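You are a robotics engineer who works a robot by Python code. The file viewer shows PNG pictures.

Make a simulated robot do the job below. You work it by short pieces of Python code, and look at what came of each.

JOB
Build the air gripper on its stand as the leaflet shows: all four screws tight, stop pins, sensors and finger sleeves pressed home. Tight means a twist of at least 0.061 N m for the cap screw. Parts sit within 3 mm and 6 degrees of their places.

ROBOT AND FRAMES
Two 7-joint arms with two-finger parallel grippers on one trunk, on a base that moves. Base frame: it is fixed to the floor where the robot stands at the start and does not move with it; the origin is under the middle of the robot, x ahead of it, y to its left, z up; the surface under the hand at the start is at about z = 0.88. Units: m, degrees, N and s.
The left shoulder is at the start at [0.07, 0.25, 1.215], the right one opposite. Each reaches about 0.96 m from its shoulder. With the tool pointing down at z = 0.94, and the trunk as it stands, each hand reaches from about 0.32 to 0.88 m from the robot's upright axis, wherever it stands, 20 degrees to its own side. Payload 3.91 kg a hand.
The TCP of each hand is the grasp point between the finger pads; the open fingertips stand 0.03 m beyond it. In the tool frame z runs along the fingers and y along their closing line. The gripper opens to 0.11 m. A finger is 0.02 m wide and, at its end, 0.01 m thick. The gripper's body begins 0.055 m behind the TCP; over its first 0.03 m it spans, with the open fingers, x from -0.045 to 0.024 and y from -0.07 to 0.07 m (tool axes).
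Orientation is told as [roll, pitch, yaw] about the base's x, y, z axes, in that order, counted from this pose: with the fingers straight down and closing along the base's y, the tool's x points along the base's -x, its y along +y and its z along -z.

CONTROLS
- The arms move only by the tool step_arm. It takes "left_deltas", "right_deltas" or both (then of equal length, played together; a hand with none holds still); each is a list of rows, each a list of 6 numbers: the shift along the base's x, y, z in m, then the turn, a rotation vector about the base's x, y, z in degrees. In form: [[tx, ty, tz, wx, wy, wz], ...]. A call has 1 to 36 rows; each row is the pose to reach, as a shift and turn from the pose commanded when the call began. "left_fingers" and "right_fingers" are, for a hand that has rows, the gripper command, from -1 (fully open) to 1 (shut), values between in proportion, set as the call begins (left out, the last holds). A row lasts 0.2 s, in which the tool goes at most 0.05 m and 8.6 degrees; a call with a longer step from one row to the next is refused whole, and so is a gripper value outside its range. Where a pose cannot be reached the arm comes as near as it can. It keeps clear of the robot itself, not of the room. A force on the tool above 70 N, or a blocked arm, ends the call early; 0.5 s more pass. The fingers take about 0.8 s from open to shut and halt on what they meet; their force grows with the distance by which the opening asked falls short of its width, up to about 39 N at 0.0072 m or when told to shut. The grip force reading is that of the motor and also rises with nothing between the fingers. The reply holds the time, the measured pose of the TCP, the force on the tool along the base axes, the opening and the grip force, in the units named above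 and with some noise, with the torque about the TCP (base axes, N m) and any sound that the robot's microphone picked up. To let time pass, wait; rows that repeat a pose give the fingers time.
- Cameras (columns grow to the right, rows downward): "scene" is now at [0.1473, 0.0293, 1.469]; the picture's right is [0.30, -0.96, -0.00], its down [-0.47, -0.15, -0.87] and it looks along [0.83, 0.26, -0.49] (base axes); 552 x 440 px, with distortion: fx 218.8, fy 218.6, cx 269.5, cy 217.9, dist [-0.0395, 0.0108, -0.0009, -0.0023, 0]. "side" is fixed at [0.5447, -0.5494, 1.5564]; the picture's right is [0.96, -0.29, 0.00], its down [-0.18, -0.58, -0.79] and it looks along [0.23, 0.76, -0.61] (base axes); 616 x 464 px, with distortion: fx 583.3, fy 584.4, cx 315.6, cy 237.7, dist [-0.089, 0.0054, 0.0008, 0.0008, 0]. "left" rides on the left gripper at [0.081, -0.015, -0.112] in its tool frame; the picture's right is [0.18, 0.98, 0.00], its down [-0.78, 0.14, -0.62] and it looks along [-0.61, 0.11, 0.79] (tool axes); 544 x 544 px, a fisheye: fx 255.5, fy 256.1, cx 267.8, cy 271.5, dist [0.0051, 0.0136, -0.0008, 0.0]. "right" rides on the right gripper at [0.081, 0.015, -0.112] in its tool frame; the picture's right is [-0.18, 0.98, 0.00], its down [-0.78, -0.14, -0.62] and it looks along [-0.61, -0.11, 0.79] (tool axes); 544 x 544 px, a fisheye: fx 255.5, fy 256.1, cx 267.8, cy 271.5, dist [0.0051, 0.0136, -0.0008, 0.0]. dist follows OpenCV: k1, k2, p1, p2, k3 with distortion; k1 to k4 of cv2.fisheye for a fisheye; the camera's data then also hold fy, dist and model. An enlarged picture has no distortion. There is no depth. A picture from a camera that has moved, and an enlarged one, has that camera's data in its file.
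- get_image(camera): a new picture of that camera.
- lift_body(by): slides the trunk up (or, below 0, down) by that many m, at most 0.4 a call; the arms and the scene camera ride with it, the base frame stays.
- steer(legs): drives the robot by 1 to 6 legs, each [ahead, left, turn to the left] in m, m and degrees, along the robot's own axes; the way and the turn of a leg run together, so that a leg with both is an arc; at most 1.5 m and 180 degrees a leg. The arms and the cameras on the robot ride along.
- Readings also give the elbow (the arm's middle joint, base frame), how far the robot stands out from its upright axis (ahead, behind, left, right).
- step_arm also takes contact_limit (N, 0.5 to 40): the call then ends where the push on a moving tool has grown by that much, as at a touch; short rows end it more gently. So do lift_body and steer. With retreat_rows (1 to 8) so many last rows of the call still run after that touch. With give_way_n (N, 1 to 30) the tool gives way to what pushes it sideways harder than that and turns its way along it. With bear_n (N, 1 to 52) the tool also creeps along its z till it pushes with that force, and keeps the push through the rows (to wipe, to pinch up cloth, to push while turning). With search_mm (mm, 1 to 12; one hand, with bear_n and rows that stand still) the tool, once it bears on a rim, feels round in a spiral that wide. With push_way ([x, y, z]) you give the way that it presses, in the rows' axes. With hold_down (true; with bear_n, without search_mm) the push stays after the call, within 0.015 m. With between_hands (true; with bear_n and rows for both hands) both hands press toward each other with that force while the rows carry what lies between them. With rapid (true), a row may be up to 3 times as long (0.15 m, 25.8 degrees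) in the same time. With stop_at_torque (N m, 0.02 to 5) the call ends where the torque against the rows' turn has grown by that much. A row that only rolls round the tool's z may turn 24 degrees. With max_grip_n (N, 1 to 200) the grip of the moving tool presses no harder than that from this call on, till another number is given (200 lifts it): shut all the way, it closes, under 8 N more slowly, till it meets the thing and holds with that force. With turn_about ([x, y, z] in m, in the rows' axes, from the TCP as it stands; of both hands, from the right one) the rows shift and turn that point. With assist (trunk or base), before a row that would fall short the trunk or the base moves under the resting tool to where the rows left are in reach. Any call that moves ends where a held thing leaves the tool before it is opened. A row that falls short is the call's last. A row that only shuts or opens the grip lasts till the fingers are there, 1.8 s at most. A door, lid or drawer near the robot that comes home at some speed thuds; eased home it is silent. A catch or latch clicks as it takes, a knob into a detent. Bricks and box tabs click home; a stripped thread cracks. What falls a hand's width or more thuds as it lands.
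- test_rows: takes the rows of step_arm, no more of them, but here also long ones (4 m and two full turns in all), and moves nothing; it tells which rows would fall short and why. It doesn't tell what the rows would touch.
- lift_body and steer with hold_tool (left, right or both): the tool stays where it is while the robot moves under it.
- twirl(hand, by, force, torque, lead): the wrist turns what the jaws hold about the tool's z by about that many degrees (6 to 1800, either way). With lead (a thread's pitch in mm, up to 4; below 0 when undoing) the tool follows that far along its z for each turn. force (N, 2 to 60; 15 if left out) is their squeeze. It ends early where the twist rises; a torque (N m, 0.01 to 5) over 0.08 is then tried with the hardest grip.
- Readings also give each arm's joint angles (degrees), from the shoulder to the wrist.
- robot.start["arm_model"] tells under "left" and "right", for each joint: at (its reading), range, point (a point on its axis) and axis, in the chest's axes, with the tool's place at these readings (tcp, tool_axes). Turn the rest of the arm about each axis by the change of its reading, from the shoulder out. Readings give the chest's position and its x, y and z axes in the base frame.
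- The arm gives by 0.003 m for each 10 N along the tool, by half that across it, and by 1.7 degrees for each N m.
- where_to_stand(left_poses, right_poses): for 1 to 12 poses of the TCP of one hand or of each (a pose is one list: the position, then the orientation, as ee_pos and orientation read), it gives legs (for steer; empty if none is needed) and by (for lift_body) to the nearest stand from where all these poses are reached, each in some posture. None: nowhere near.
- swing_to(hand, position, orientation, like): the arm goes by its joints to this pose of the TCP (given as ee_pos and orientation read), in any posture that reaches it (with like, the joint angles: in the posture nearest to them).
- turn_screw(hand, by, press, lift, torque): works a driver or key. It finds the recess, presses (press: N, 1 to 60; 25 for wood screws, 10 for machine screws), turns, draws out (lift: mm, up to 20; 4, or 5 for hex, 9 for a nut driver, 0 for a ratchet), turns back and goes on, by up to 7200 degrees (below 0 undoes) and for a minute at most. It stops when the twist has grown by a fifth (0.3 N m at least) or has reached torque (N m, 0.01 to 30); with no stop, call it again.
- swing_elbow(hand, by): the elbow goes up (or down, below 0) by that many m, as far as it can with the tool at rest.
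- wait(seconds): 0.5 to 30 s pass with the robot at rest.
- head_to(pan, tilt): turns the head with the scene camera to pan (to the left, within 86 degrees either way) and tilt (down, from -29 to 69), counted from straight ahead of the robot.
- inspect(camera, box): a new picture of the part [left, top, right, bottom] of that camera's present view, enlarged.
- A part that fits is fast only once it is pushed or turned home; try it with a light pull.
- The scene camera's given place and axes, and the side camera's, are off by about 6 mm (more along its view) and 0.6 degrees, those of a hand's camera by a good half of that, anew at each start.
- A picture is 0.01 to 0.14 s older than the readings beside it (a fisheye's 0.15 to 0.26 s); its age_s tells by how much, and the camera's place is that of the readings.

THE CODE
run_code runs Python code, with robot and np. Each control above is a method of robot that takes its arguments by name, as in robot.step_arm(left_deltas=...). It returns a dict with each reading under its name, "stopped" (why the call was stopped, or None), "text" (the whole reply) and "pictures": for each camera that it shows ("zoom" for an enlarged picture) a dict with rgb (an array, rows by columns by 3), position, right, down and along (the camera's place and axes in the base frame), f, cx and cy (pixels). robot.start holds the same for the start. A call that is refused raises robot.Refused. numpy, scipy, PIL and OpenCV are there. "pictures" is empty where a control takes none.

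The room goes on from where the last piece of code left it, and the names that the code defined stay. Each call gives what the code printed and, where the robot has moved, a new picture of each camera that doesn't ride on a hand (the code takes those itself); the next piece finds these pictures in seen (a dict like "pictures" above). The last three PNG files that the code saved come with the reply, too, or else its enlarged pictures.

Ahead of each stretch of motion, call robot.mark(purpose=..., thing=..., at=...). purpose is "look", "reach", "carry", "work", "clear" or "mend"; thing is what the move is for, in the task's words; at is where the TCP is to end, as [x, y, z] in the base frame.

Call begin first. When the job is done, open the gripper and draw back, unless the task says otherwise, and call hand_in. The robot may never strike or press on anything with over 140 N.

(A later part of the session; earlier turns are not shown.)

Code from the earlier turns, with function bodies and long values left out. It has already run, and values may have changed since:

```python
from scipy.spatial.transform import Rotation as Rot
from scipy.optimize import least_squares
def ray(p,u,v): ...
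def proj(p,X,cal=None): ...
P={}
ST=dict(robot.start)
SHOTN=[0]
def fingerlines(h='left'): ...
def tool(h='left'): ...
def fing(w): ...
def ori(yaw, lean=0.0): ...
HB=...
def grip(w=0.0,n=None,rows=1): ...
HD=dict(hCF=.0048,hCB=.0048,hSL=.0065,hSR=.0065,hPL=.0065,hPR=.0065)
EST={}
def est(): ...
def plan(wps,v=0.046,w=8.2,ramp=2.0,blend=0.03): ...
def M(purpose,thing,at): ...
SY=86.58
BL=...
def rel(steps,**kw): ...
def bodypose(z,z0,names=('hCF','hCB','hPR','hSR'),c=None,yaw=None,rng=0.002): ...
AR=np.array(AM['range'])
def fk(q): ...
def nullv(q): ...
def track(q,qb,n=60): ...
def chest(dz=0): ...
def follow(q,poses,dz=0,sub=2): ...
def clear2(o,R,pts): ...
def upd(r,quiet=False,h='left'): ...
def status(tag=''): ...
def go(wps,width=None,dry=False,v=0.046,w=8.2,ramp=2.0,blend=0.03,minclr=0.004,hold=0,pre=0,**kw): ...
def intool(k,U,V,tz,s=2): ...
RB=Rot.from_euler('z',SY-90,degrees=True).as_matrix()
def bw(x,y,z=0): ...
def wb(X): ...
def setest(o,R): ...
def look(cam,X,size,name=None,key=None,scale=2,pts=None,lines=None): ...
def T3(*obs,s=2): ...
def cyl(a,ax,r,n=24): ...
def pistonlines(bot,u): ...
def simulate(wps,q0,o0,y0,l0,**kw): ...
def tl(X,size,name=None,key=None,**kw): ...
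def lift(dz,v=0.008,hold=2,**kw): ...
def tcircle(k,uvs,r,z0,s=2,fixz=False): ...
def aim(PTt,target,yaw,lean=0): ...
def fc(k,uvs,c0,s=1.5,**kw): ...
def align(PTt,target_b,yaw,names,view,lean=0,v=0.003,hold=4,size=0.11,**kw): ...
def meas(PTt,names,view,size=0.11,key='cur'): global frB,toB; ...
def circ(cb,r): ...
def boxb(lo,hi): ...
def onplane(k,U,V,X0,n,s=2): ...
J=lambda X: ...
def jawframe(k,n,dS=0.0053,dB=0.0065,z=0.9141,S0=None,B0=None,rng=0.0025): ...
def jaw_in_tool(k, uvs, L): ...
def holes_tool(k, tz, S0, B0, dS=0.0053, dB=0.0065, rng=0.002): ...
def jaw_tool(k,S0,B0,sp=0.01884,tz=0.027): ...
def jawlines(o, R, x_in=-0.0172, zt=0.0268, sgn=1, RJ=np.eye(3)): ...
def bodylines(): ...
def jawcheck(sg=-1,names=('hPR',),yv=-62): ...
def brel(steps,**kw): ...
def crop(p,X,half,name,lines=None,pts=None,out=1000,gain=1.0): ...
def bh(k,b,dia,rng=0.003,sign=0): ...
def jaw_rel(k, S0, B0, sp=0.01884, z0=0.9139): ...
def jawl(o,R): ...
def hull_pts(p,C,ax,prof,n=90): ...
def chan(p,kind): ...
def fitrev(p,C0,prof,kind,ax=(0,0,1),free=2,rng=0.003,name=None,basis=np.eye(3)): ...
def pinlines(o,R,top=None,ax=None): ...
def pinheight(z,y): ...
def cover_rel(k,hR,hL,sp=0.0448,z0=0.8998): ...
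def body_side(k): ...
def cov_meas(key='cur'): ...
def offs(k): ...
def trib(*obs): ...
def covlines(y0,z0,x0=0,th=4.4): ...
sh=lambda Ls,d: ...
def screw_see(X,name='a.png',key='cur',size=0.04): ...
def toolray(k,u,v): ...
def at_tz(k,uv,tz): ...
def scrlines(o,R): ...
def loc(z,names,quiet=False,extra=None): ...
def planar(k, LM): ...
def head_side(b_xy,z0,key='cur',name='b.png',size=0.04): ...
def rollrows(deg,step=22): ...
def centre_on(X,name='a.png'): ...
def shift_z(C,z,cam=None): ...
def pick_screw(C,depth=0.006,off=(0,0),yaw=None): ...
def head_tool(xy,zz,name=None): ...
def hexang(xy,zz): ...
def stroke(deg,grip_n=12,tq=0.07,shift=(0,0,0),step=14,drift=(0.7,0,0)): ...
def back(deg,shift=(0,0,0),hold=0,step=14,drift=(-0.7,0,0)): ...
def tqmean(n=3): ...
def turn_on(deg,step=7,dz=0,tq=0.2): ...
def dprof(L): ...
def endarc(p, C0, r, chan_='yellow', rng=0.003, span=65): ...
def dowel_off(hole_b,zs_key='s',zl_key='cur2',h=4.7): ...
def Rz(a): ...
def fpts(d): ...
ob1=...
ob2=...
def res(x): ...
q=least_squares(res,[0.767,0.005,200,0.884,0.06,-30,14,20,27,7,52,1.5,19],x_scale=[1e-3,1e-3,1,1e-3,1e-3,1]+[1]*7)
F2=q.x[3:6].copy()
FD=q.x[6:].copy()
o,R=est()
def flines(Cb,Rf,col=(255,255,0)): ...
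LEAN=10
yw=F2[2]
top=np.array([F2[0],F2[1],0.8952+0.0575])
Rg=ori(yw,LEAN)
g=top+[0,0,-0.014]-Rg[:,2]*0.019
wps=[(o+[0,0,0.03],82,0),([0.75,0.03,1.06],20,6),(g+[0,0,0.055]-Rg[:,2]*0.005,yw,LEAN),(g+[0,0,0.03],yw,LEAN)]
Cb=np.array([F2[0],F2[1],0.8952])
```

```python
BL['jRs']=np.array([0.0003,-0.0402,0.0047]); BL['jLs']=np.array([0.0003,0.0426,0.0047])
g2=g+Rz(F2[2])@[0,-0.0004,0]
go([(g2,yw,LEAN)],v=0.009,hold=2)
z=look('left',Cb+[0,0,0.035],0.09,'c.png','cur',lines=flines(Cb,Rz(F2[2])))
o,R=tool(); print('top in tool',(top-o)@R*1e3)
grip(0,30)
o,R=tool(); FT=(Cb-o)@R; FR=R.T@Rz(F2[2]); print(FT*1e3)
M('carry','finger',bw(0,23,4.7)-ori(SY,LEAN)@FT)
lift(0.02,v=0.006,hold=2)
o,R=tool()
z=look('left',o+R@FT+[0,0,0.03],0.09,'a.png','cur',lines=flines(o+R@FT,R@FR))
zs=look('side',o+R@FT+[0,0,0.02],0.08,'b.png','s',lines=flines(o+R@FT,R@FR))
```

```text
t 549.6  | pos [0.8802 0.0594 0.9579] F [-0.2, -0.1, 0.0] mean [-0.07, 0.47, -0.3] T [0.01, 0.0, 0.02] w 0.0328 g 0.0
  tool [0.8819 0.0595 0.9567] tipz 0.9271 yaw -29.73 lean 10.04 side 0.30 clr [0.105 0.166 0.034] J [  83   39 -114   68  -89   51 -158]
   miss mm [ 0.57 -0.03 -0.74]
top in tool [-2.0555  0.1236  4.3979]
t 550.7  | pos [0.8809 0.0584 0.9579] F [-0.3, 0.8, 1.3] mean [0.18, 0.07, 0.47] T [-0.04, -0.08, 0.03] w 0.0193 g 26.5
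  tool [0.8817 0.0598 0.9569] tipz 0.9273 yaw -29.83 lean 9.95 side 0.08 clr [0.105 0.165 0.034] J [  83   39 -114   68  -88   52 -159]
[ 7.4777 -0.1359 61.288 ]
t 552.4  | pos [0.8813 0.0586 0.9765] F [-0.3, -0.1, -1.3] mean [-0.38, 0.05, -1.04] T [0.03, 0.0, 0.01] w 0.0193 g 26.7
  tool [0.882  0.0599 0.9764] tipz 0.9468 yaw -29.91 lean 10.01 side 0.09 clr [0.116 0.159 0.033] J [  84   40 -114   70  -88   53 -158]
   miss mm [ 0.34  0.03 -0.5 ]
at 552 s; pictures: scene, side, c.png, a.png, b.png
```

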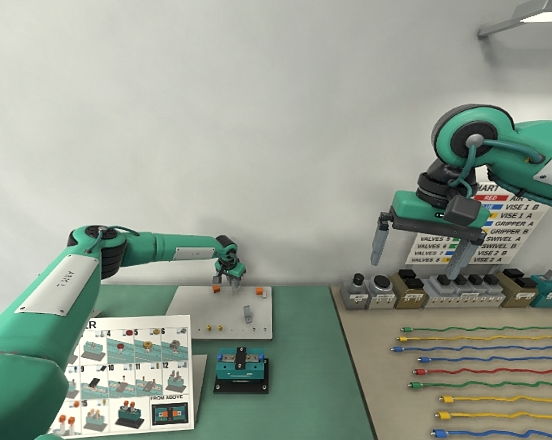

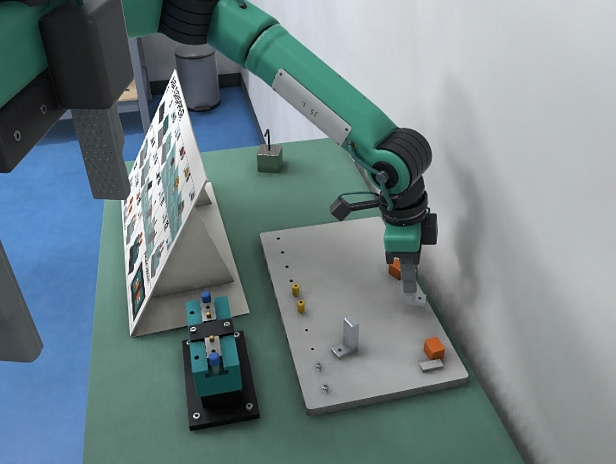

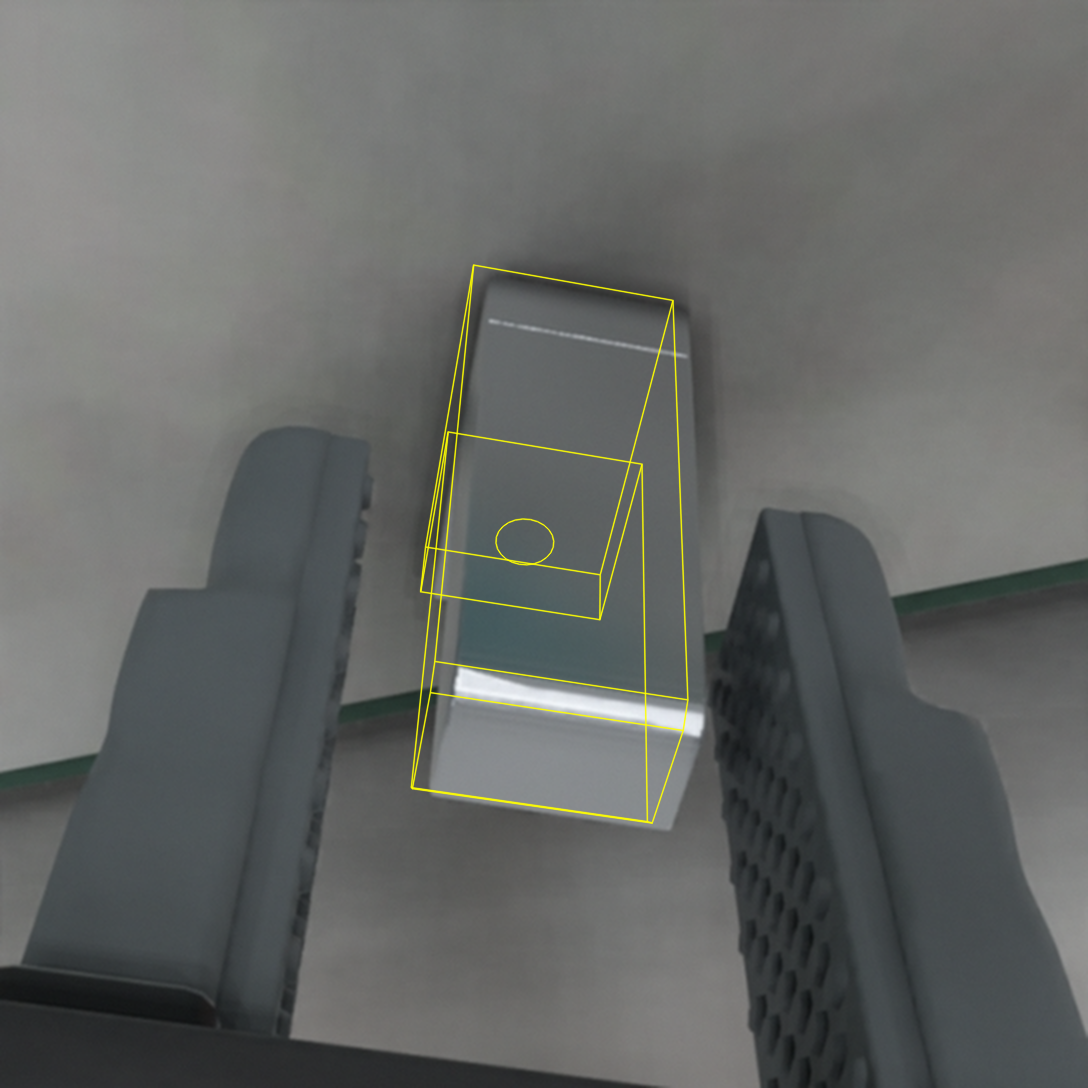

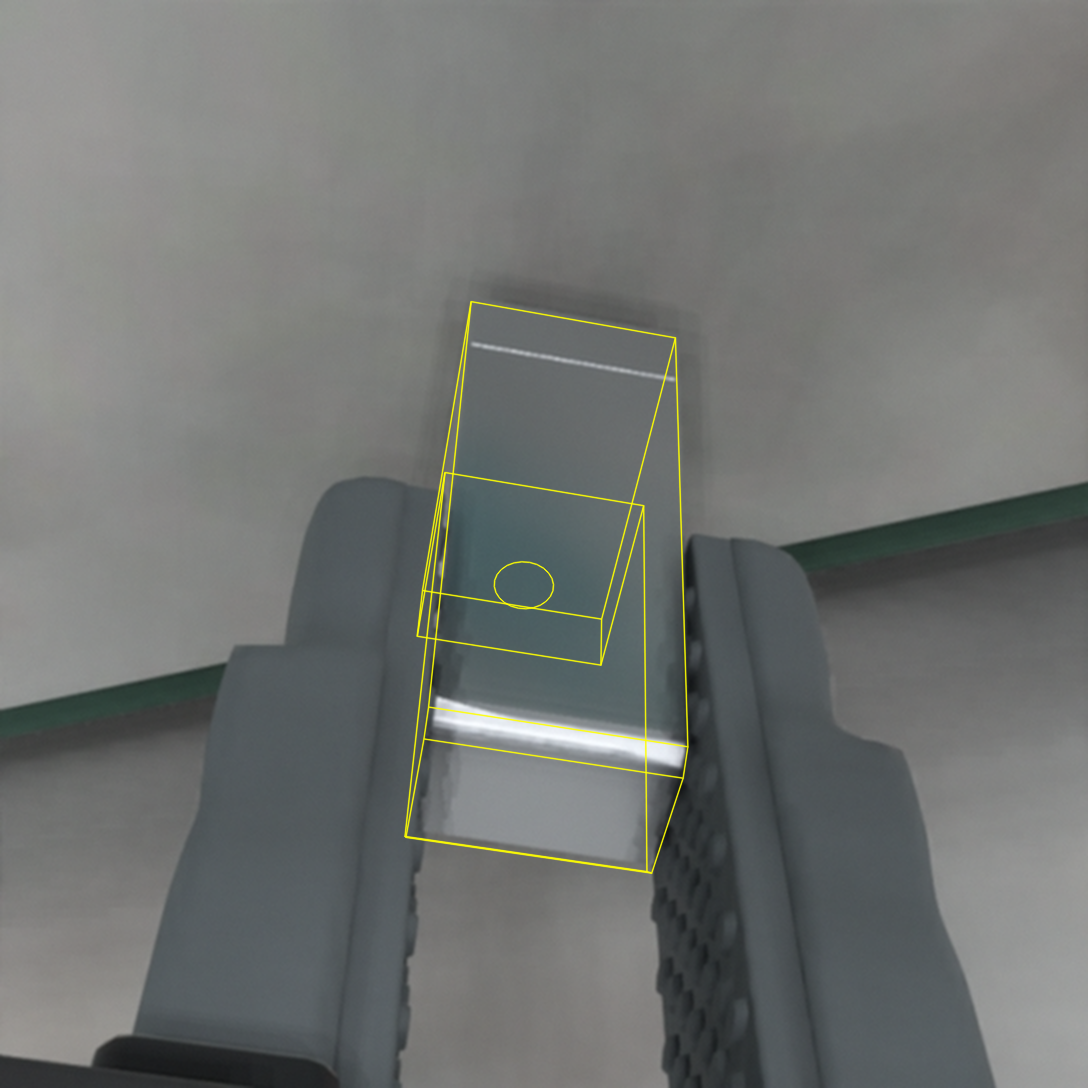

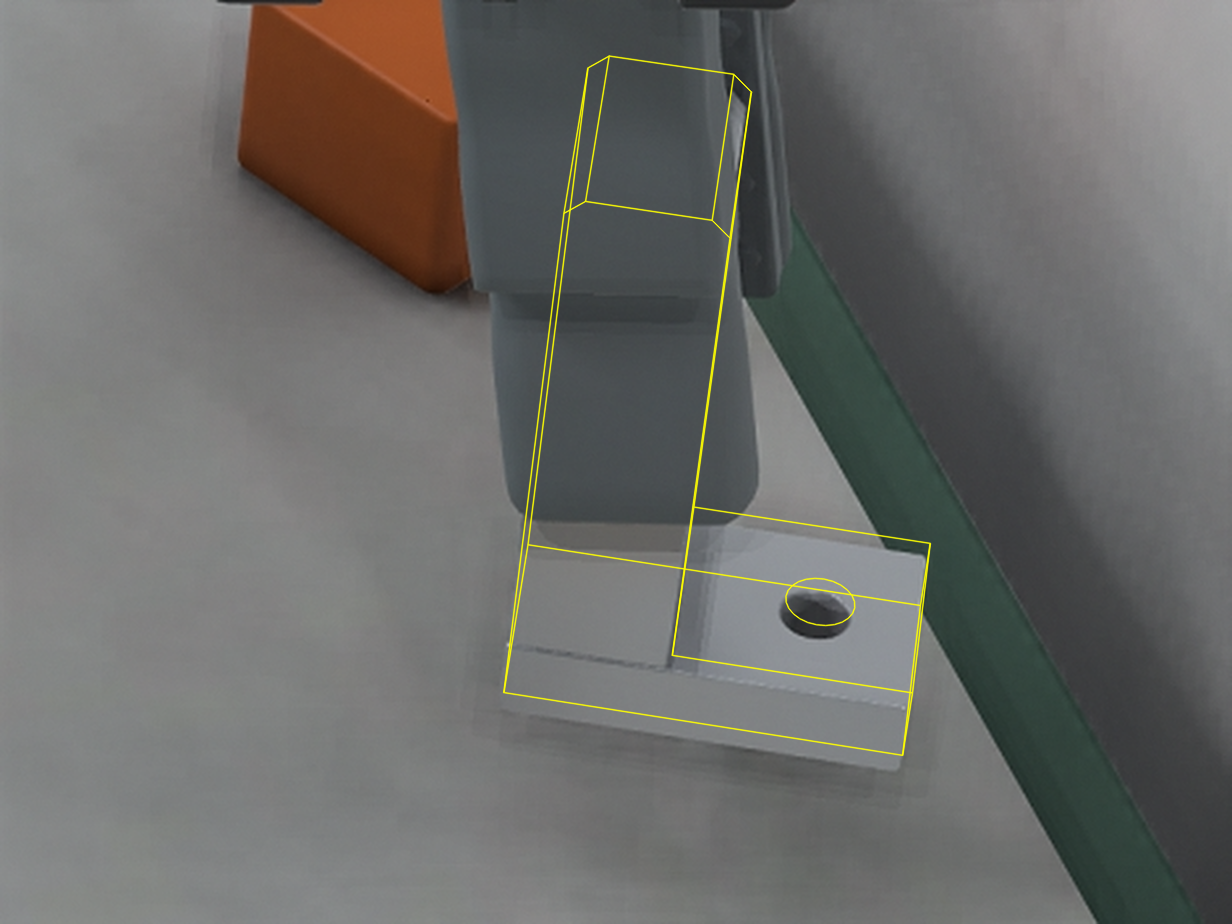

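```python
FT=FT+[0.0002,0,0.0]; 
tg=bw(0.2,22.8,19)-ori(SY,LEAN)@FT
wps=[(o+[-0.01,0,0.04],yw+4,LEAN),([0.74,0.04,1.085],30,LEAN),(tg+[0.01,0,0.02],SY-3,LEAN),(tg,SY,LEAN)]
go(wps,v=0.022,w=7,ramp=3,blend=[0.03,0.06,0.015],hold=4)
def fshow(names,view=(0,0,5),size=0.07):
    meas(FT,names,view,0.13); o,R=est(); Cb=o+R@FT; Rf=R@FR; b=wb(Cb)
    print('   finger yaw in body %.2f'%(np.degrees(np.arctan2(*(RB.T@Rf[:,0])[1::-1]))),'up',(RB.T@Rf[:,2]*57.3).round(2)[:2])
    ot,Rt=tool()
    look('left',ot+Rt@FT+[0,0,0.005],size,'a.png','cur2',lines=flines(ot+Rt@FT,Rt@FR))
    look('side',Cb+[0,0,0.005],size,'b.png','s',lines=flines(Cb,Rf))
    look('scene',Cb+[0,0.01,0.0],size+0.01,'c.png','c'); return b
fshow(['hSR','hSL','jRs','sF','sB'])
```

```text
t 557.7  | pos [0.5684 0.0339 1.0635] F [0.0, 1.0, -0.7] mean [0.32, 0.04, -0.72] T [0.01, -0.01, 0.02] w 0.0193 g 26.3
  tool [0.5688 0.0329 1.0622] tipz 1.0327 yaw 86.30 lean 10.03 side 0.44 clr [0.101 0.068 0.323] J [  95   44 -117  124  -99   78    7]
   miss mm [-1.67 -1.94  2.11]
loc: n 5 seen off [-0.82 -1.29  0.13 -0.05] res 0.13 | tips in body [-0.98 24.52 51.55] yaw 86.35 lean 10.03
   PART at [-1.09 22.13 20.98]
   finger yaw in body 89.80 up [ 0.37 -0.08]
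at 558 s; pictures: scene, side, a.png, b.png, c.png
```

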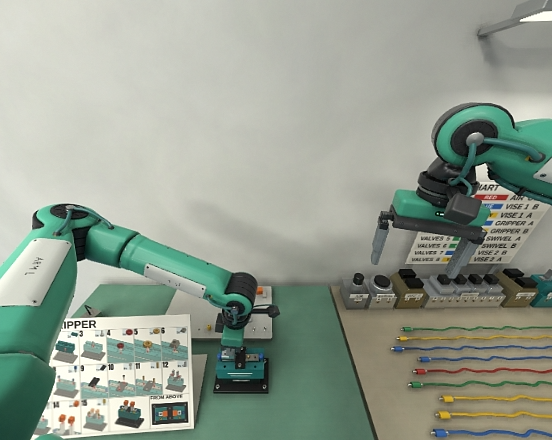

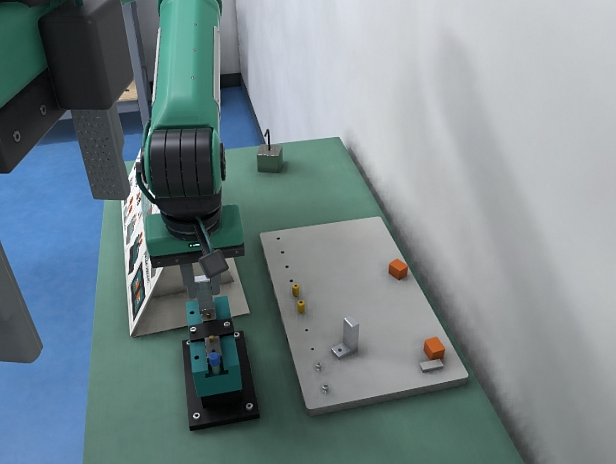

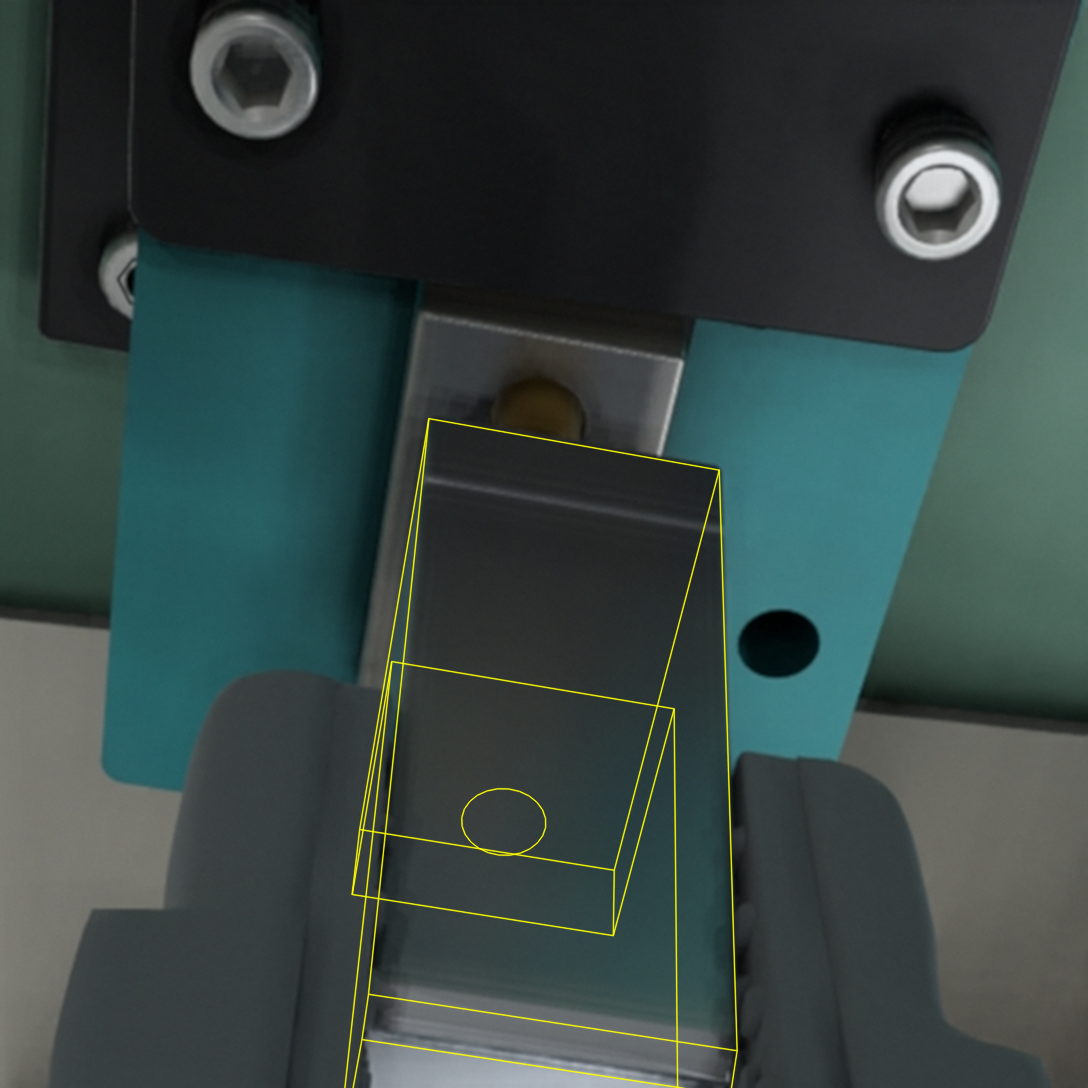

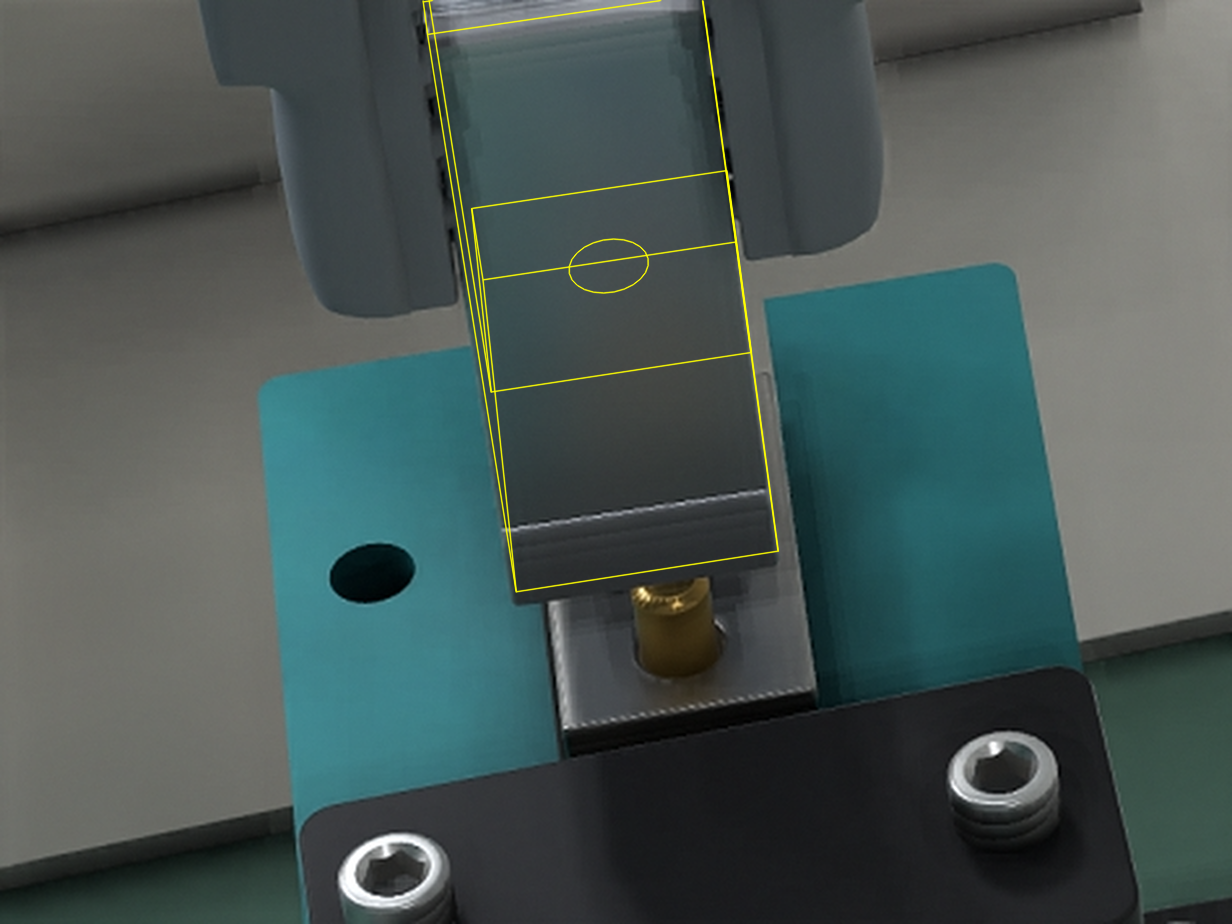

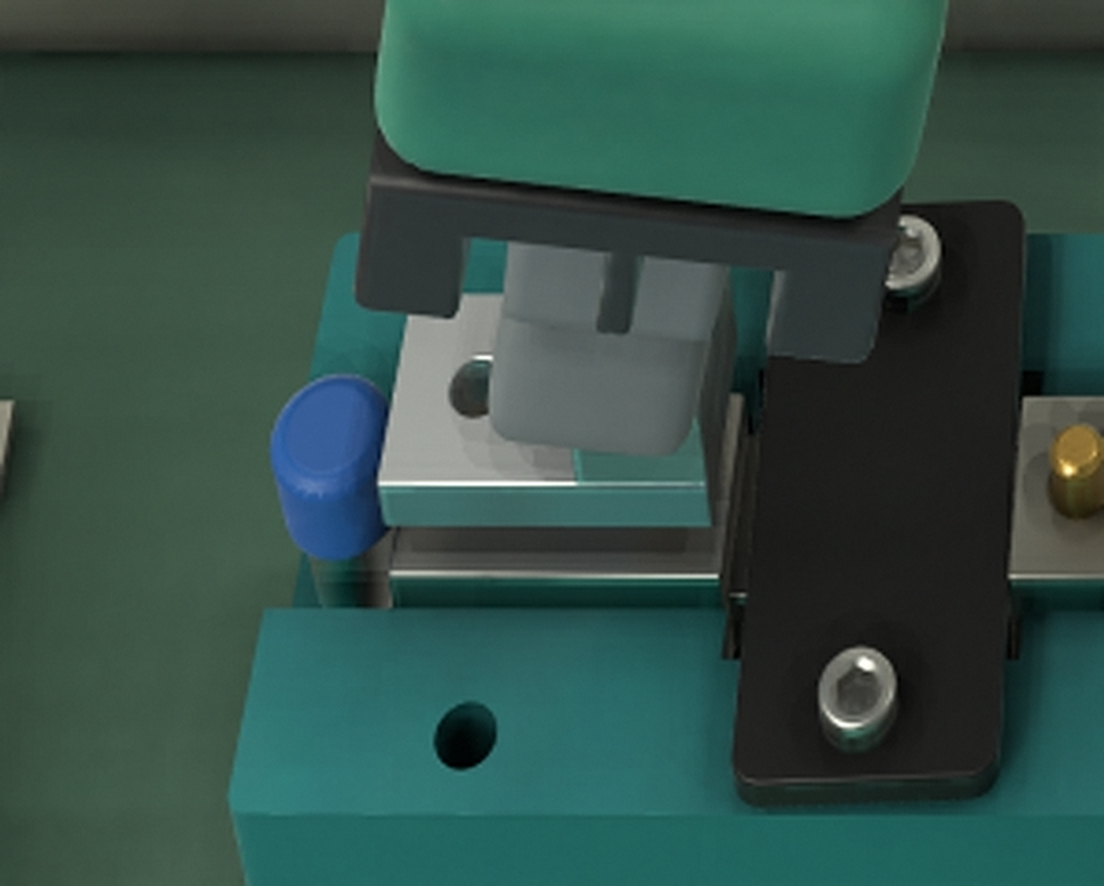

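```python
def rel2(k,U,V,Xb,Xb0=None):
    # body-mm ray through a pixel
    c,d=ray(P[k],(U+.5)/2-.5,(V+.5)/2-.5); return wb(c),RB.T@d
def onb(k,U,V,ax,val):
    c,d=rel2(k,U,V,None); return c+d*(val-c[ax])/d[ax]
print('scene: jaw front top outer',onb('c',391,576,2,4.7).round(2),'inner',onb('c',722,576,2,4.7).round(2),'hSL',bh('c',BL['hSL']*1e3,0.0065))
print('side: jaw inner edge',onb('s',563,729,2,4.7).round(2),onb('s',812,690,2,4.7).round(2))
for zz in (19,20,21):
    print(zz,'scene foot',onb('c',386,526,2,zz).round(2),onb('c',710,526,2,zz).round(2),'side',onb('s',513,604,2,zz).round(2),onb('s',778,562,2,zz).round(2))
```

```text
scene: jaw front top outer [-8.25 50.74  4.7 ] inner [-8.2  15.16  4.7 ] hSL (array([-21.65,  40.81,   0.  ]), np.float64(6.53), np.float64(9.1))
side: jaw inner edge [-9.14 16.54  4.7 ] [ 9.64 16.32  4.7 ]
19 scene foot [-10.59  49.44  19.  ] [-10.54  15.13  19.  ] side [-11.23  15.99  19.  ] [ 8.52 15.87 19.  ]
20 scene foot [-11.11  49.24  20.  ] [-11.05  14.99  20.  ] side [-11.19  14.95  20.  ] [ 8.52 14.83 20.  ]
21 scene foot [-11.63  49.04  21.  ] [-11.57  14.85  21.  ] side [-11.15  13.91  21.  ] [ 8.53 13.79 21.  ]
at 558 s; pictures: none, as the robot has not moved
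```

```python
o,R=est(); FT=FT+R.T@RB@np.array([-0.26,0.92,-2.1])*1e-3
brel([[0.8,0.1,-0.8],[1.5,0.2,-2.2],[1.5,0.2,-3.8],[1.5,0.2,-4.8],[1.5,0.2,-5.2]]+[[1.5,0.2,-5.2]]*3,contact_limit=4)
fshow(['hSR','hSL','jRs','sF','sB'])
```

```text
t 559.5  | pos [0.5714 0.0341 1.0572] F [-0.4, -0.1, -0.7] mean [-0.1, 0.26, -0.81] T [0.0, 0.04, 0.0] w 0.0193 g 26.9
  tool [0.5721 0.0324 1.056 ] tipz 1.0265 yaw 86.37 lean 10.08 side 0.35 clr [0.095 0.068 0.32 ] J [  94   44 -117  123 -100   78    6]
loc: n 5 seen off [ 0.78 -1.8  -0.04  0.17] res 0.69 | tips in body [ 0.79 24.7  45.57] yaw 86.21 lean 10.08
   PART at [ 0.47 23.26 12.9 ]
   finger yaw in body 89.65 up [ 0.27 -0.13]
at 560 s; pictures: scene, side, a.png, b.png, c.png
```

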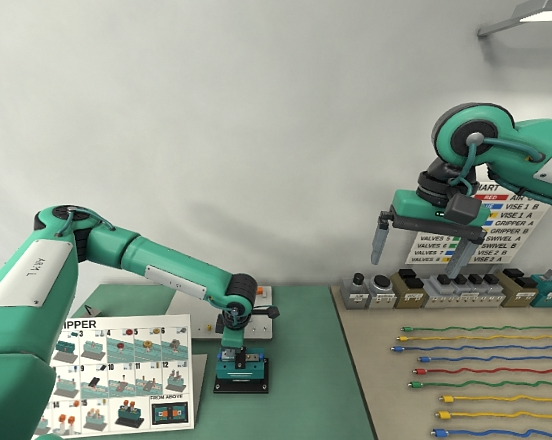

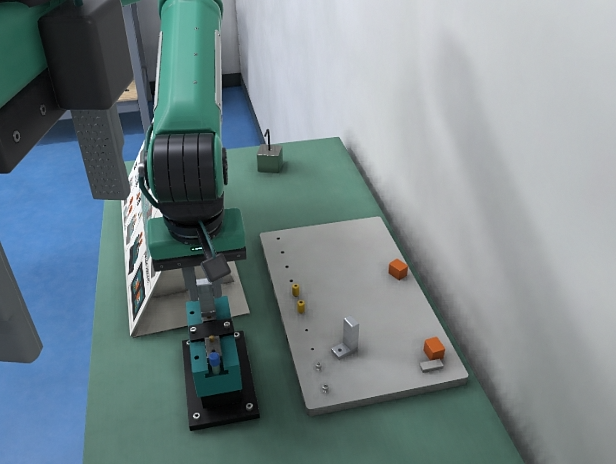

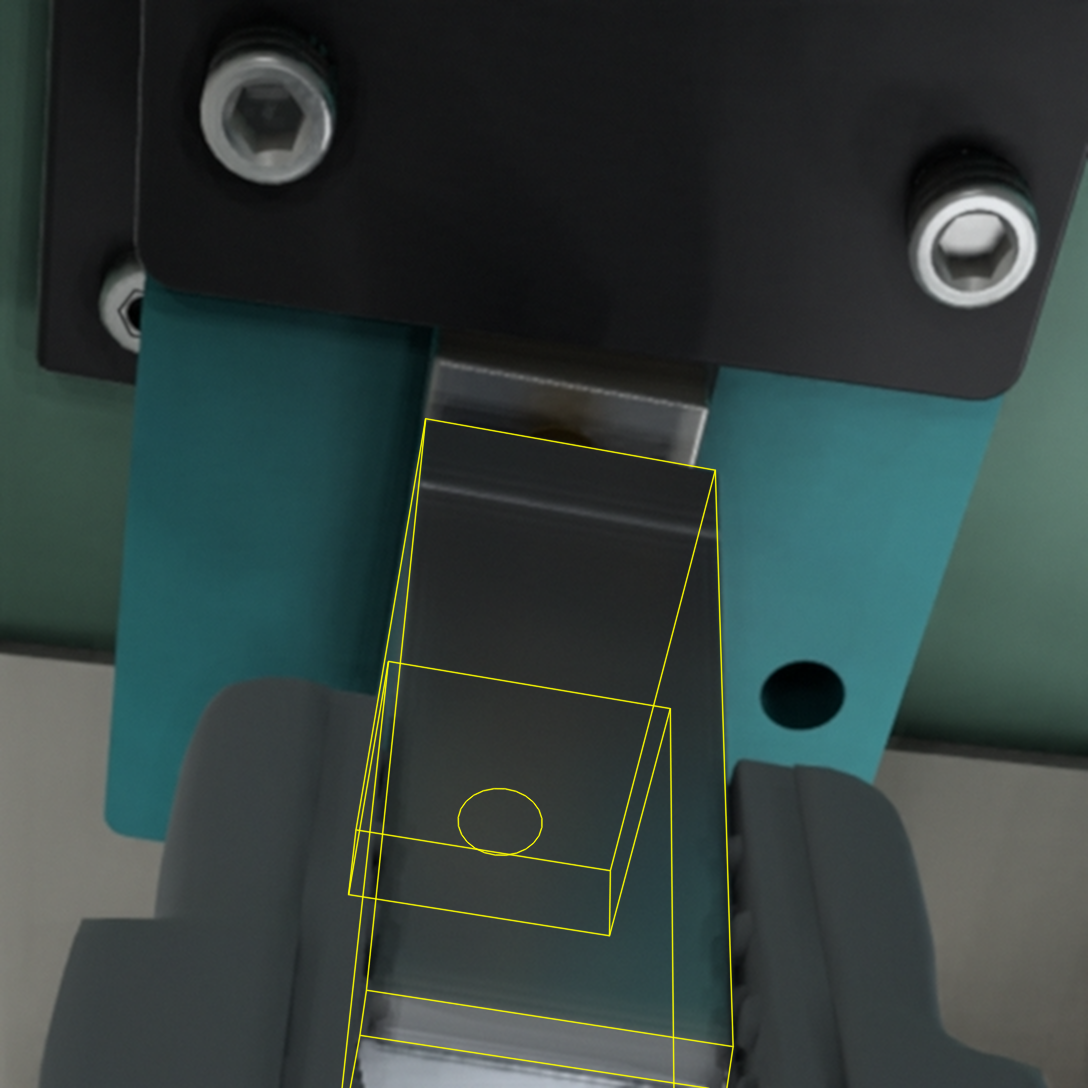

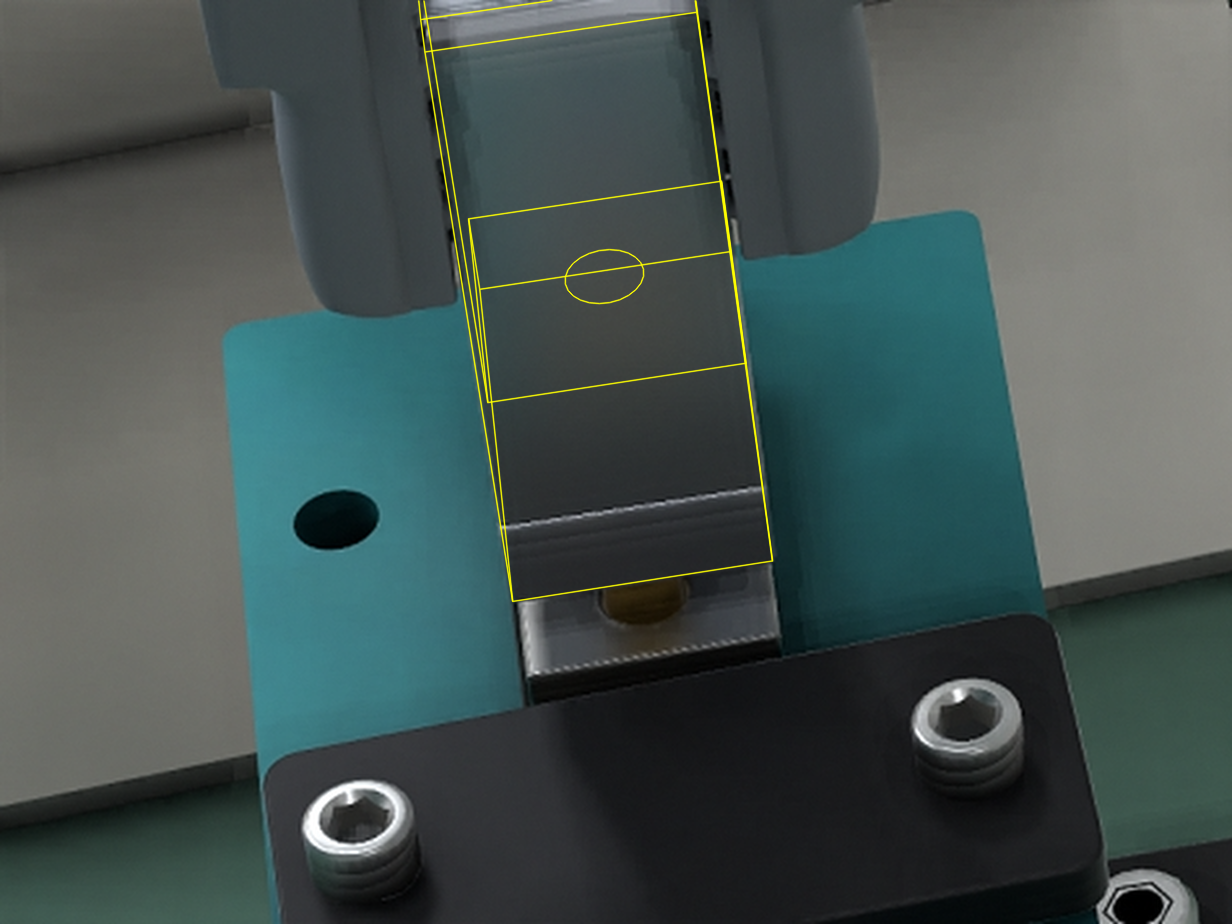

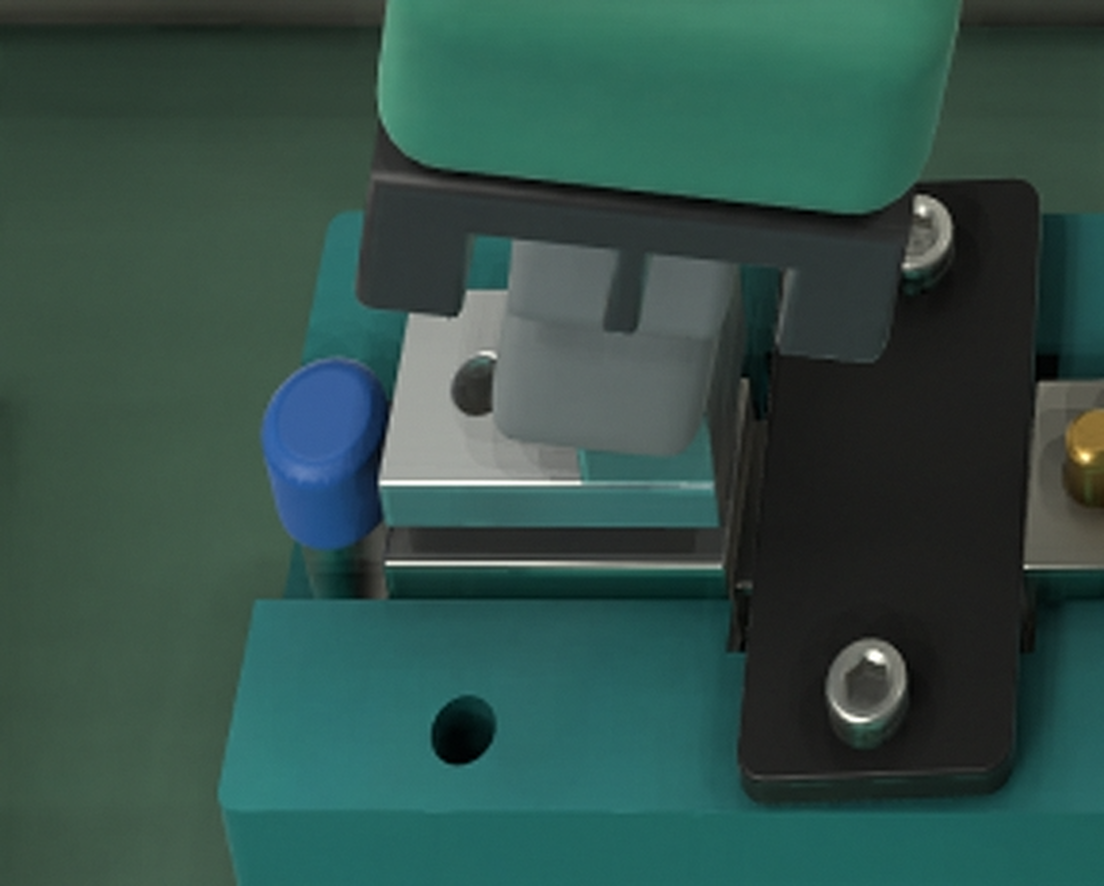

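```python
r=brel([[0,0,-d] for d in [0.6,1.2,1.9,2.8,4,5.2,6.4,7.3,8.0,8.6,9.2,9.8]],contact_limit=4)
fshow(['hSR','hSL','jRs','sF','sB'])
```

```text
t 562.5 STOP stopped in row 12 (left hand): the force on the tool changed by as much as was asked; the commanded pose now l | pos [0.5703 0.0341 1.0499] F [1.3, 0.0, -0.2] mean None T [0.01, -0.02, -0.02] w 0.0193 g 26.7
  tool [0.5727 0.0332 1.0483] tipz 1.0188 yaw 86.29 lean 10.08 side 0.31 clr [0.089 0.067 0.319] J [  94   44 -118  123 -100   78    7]
  skip hSL 5.87 6.9
loc: n 4 seen off [ 0.67 -0.51 -1.23 -0.27] res 0.44 | tips in body [ 1.4  24.18 39.06] yaw 86.56 lean 10.08
   PART at [ 1.11 22.74  6.39]
   finger yaw in body 90.00 up [ 0.23 -0.13]
at 562 s; pictures: scene, side, a.png, b.png, c.png
```

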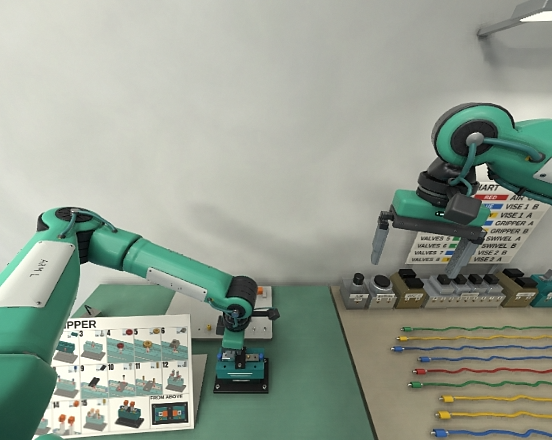

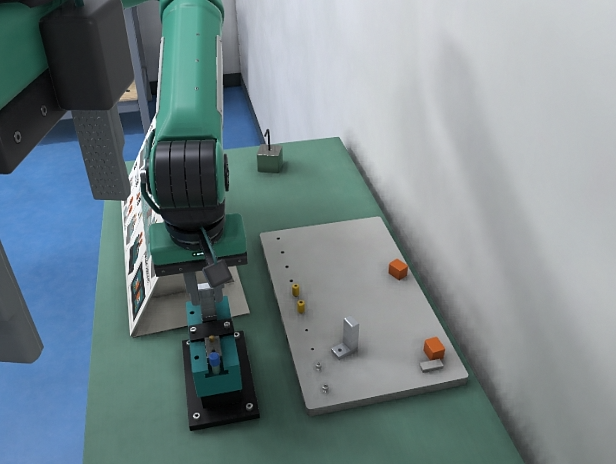

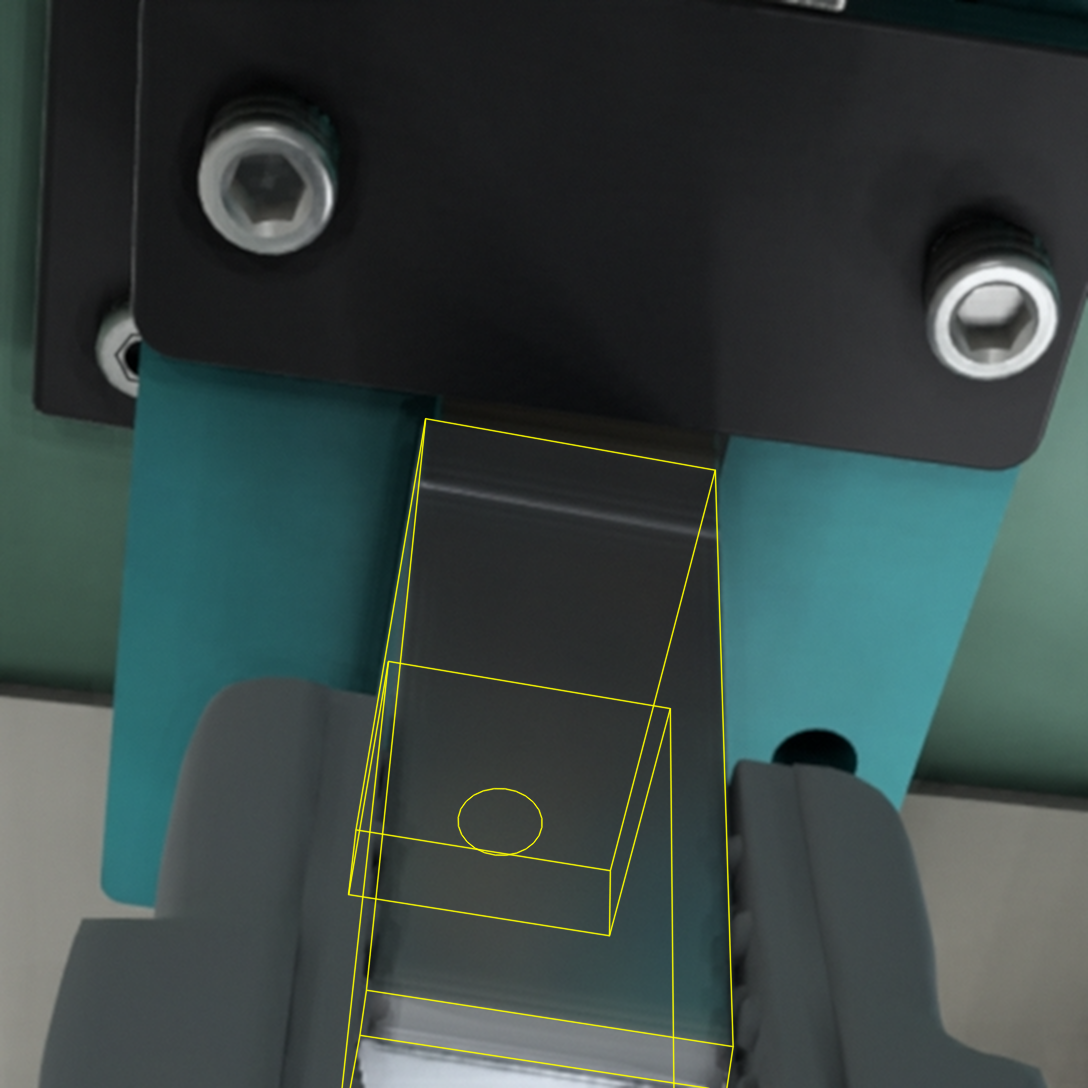

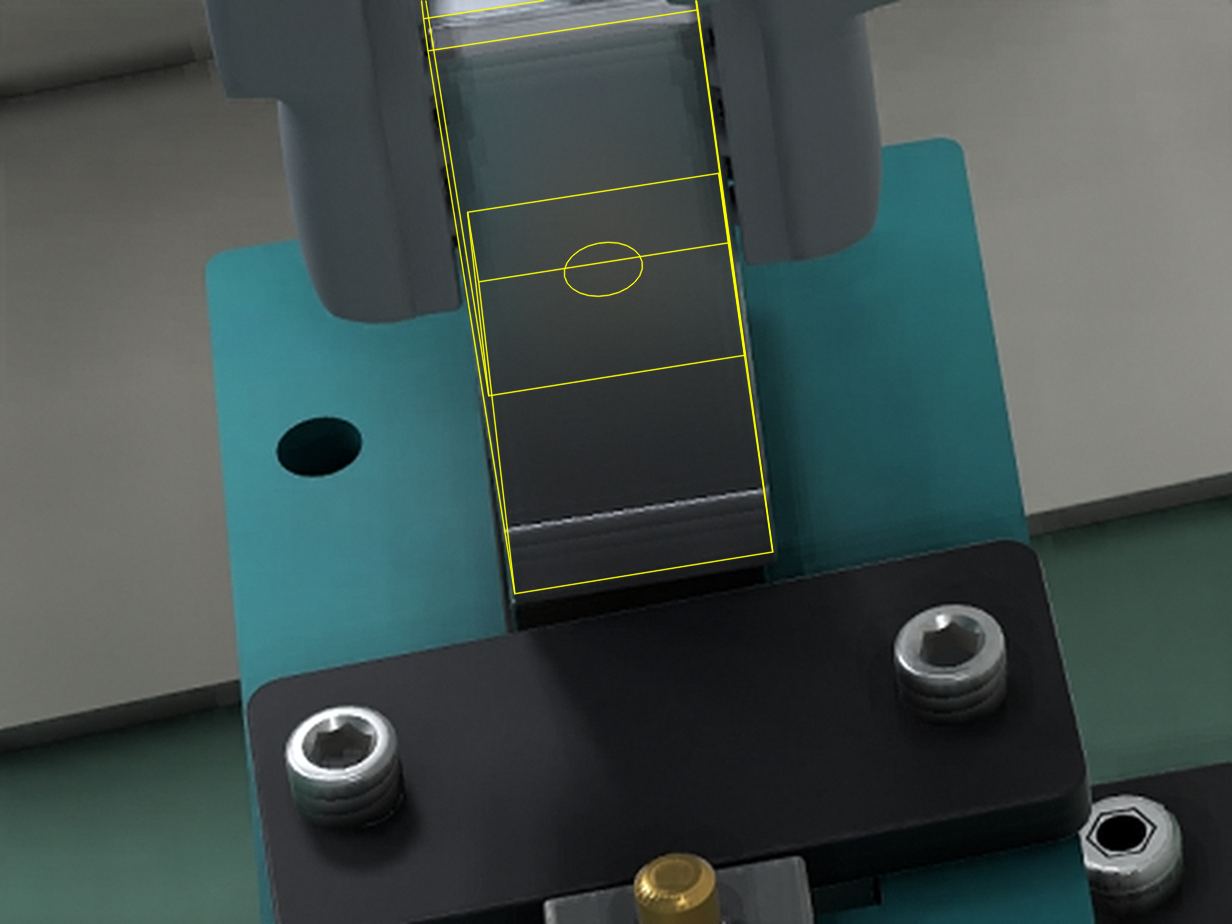

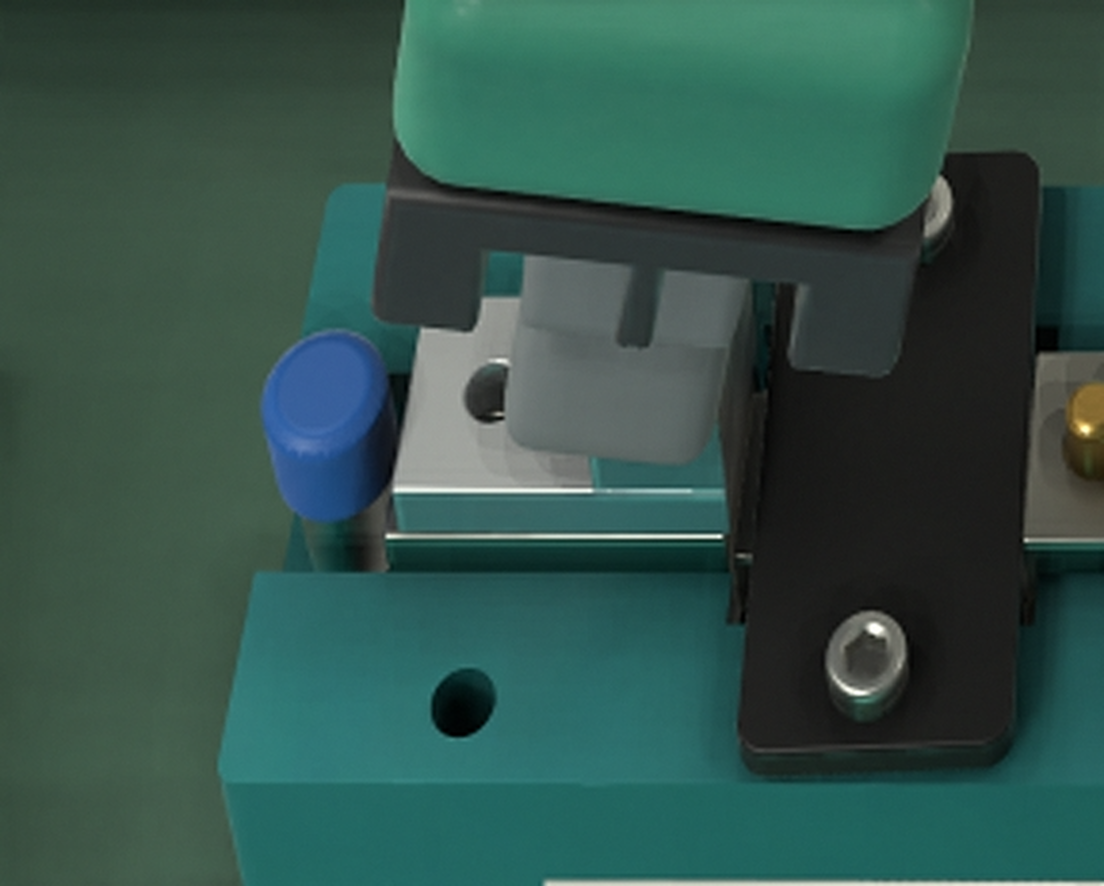

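```python
M('work','finger',tool()[0]+RB@[0,-0.0012,0])
r=brel([[-0.2,-0.6,-0.2],[-0.4,-1.2,-0.2],[-0.4,-1.6,-0.2],[-0.4,-1.6,-0.2],[-0.4,-1.1,-0.2]]+[[-0.4,-1.1,-0.2]]*2,contact_limit=5)
fshow(['hSR','jRs','sF','sB'])
```

```text
t 564.0  | pos [0.5705 0.0344 1.0497] F [0.7, 0.3, 0.1] mean [0.18, -0.2, -0.28] T [0.02, 0.02, 0.02] w 0.0193 g 26.4
  tool [0.5696 0.033  1.0491] tipz 1.0196 yaw 86.33 lean 10.05 side 0.44 clr [0.09  0.068 0.322] J [  94   44 -118  123 -101   78    7]
  skip sB 6.33 7.0
loc: n 3 seen off [-1.06 -0.66  0.33  0.06] res 0.05 | tips in body [ 0.1  24.09 38.29] yaw 86.26 lean 10.05
   PART at [-0.27 22.64  5.62]
   finger yaw in body 89.71 up [ 0.36 -0.1 ]
at 564 s; pictures: scene, side, a.png, b.png, c.png
```

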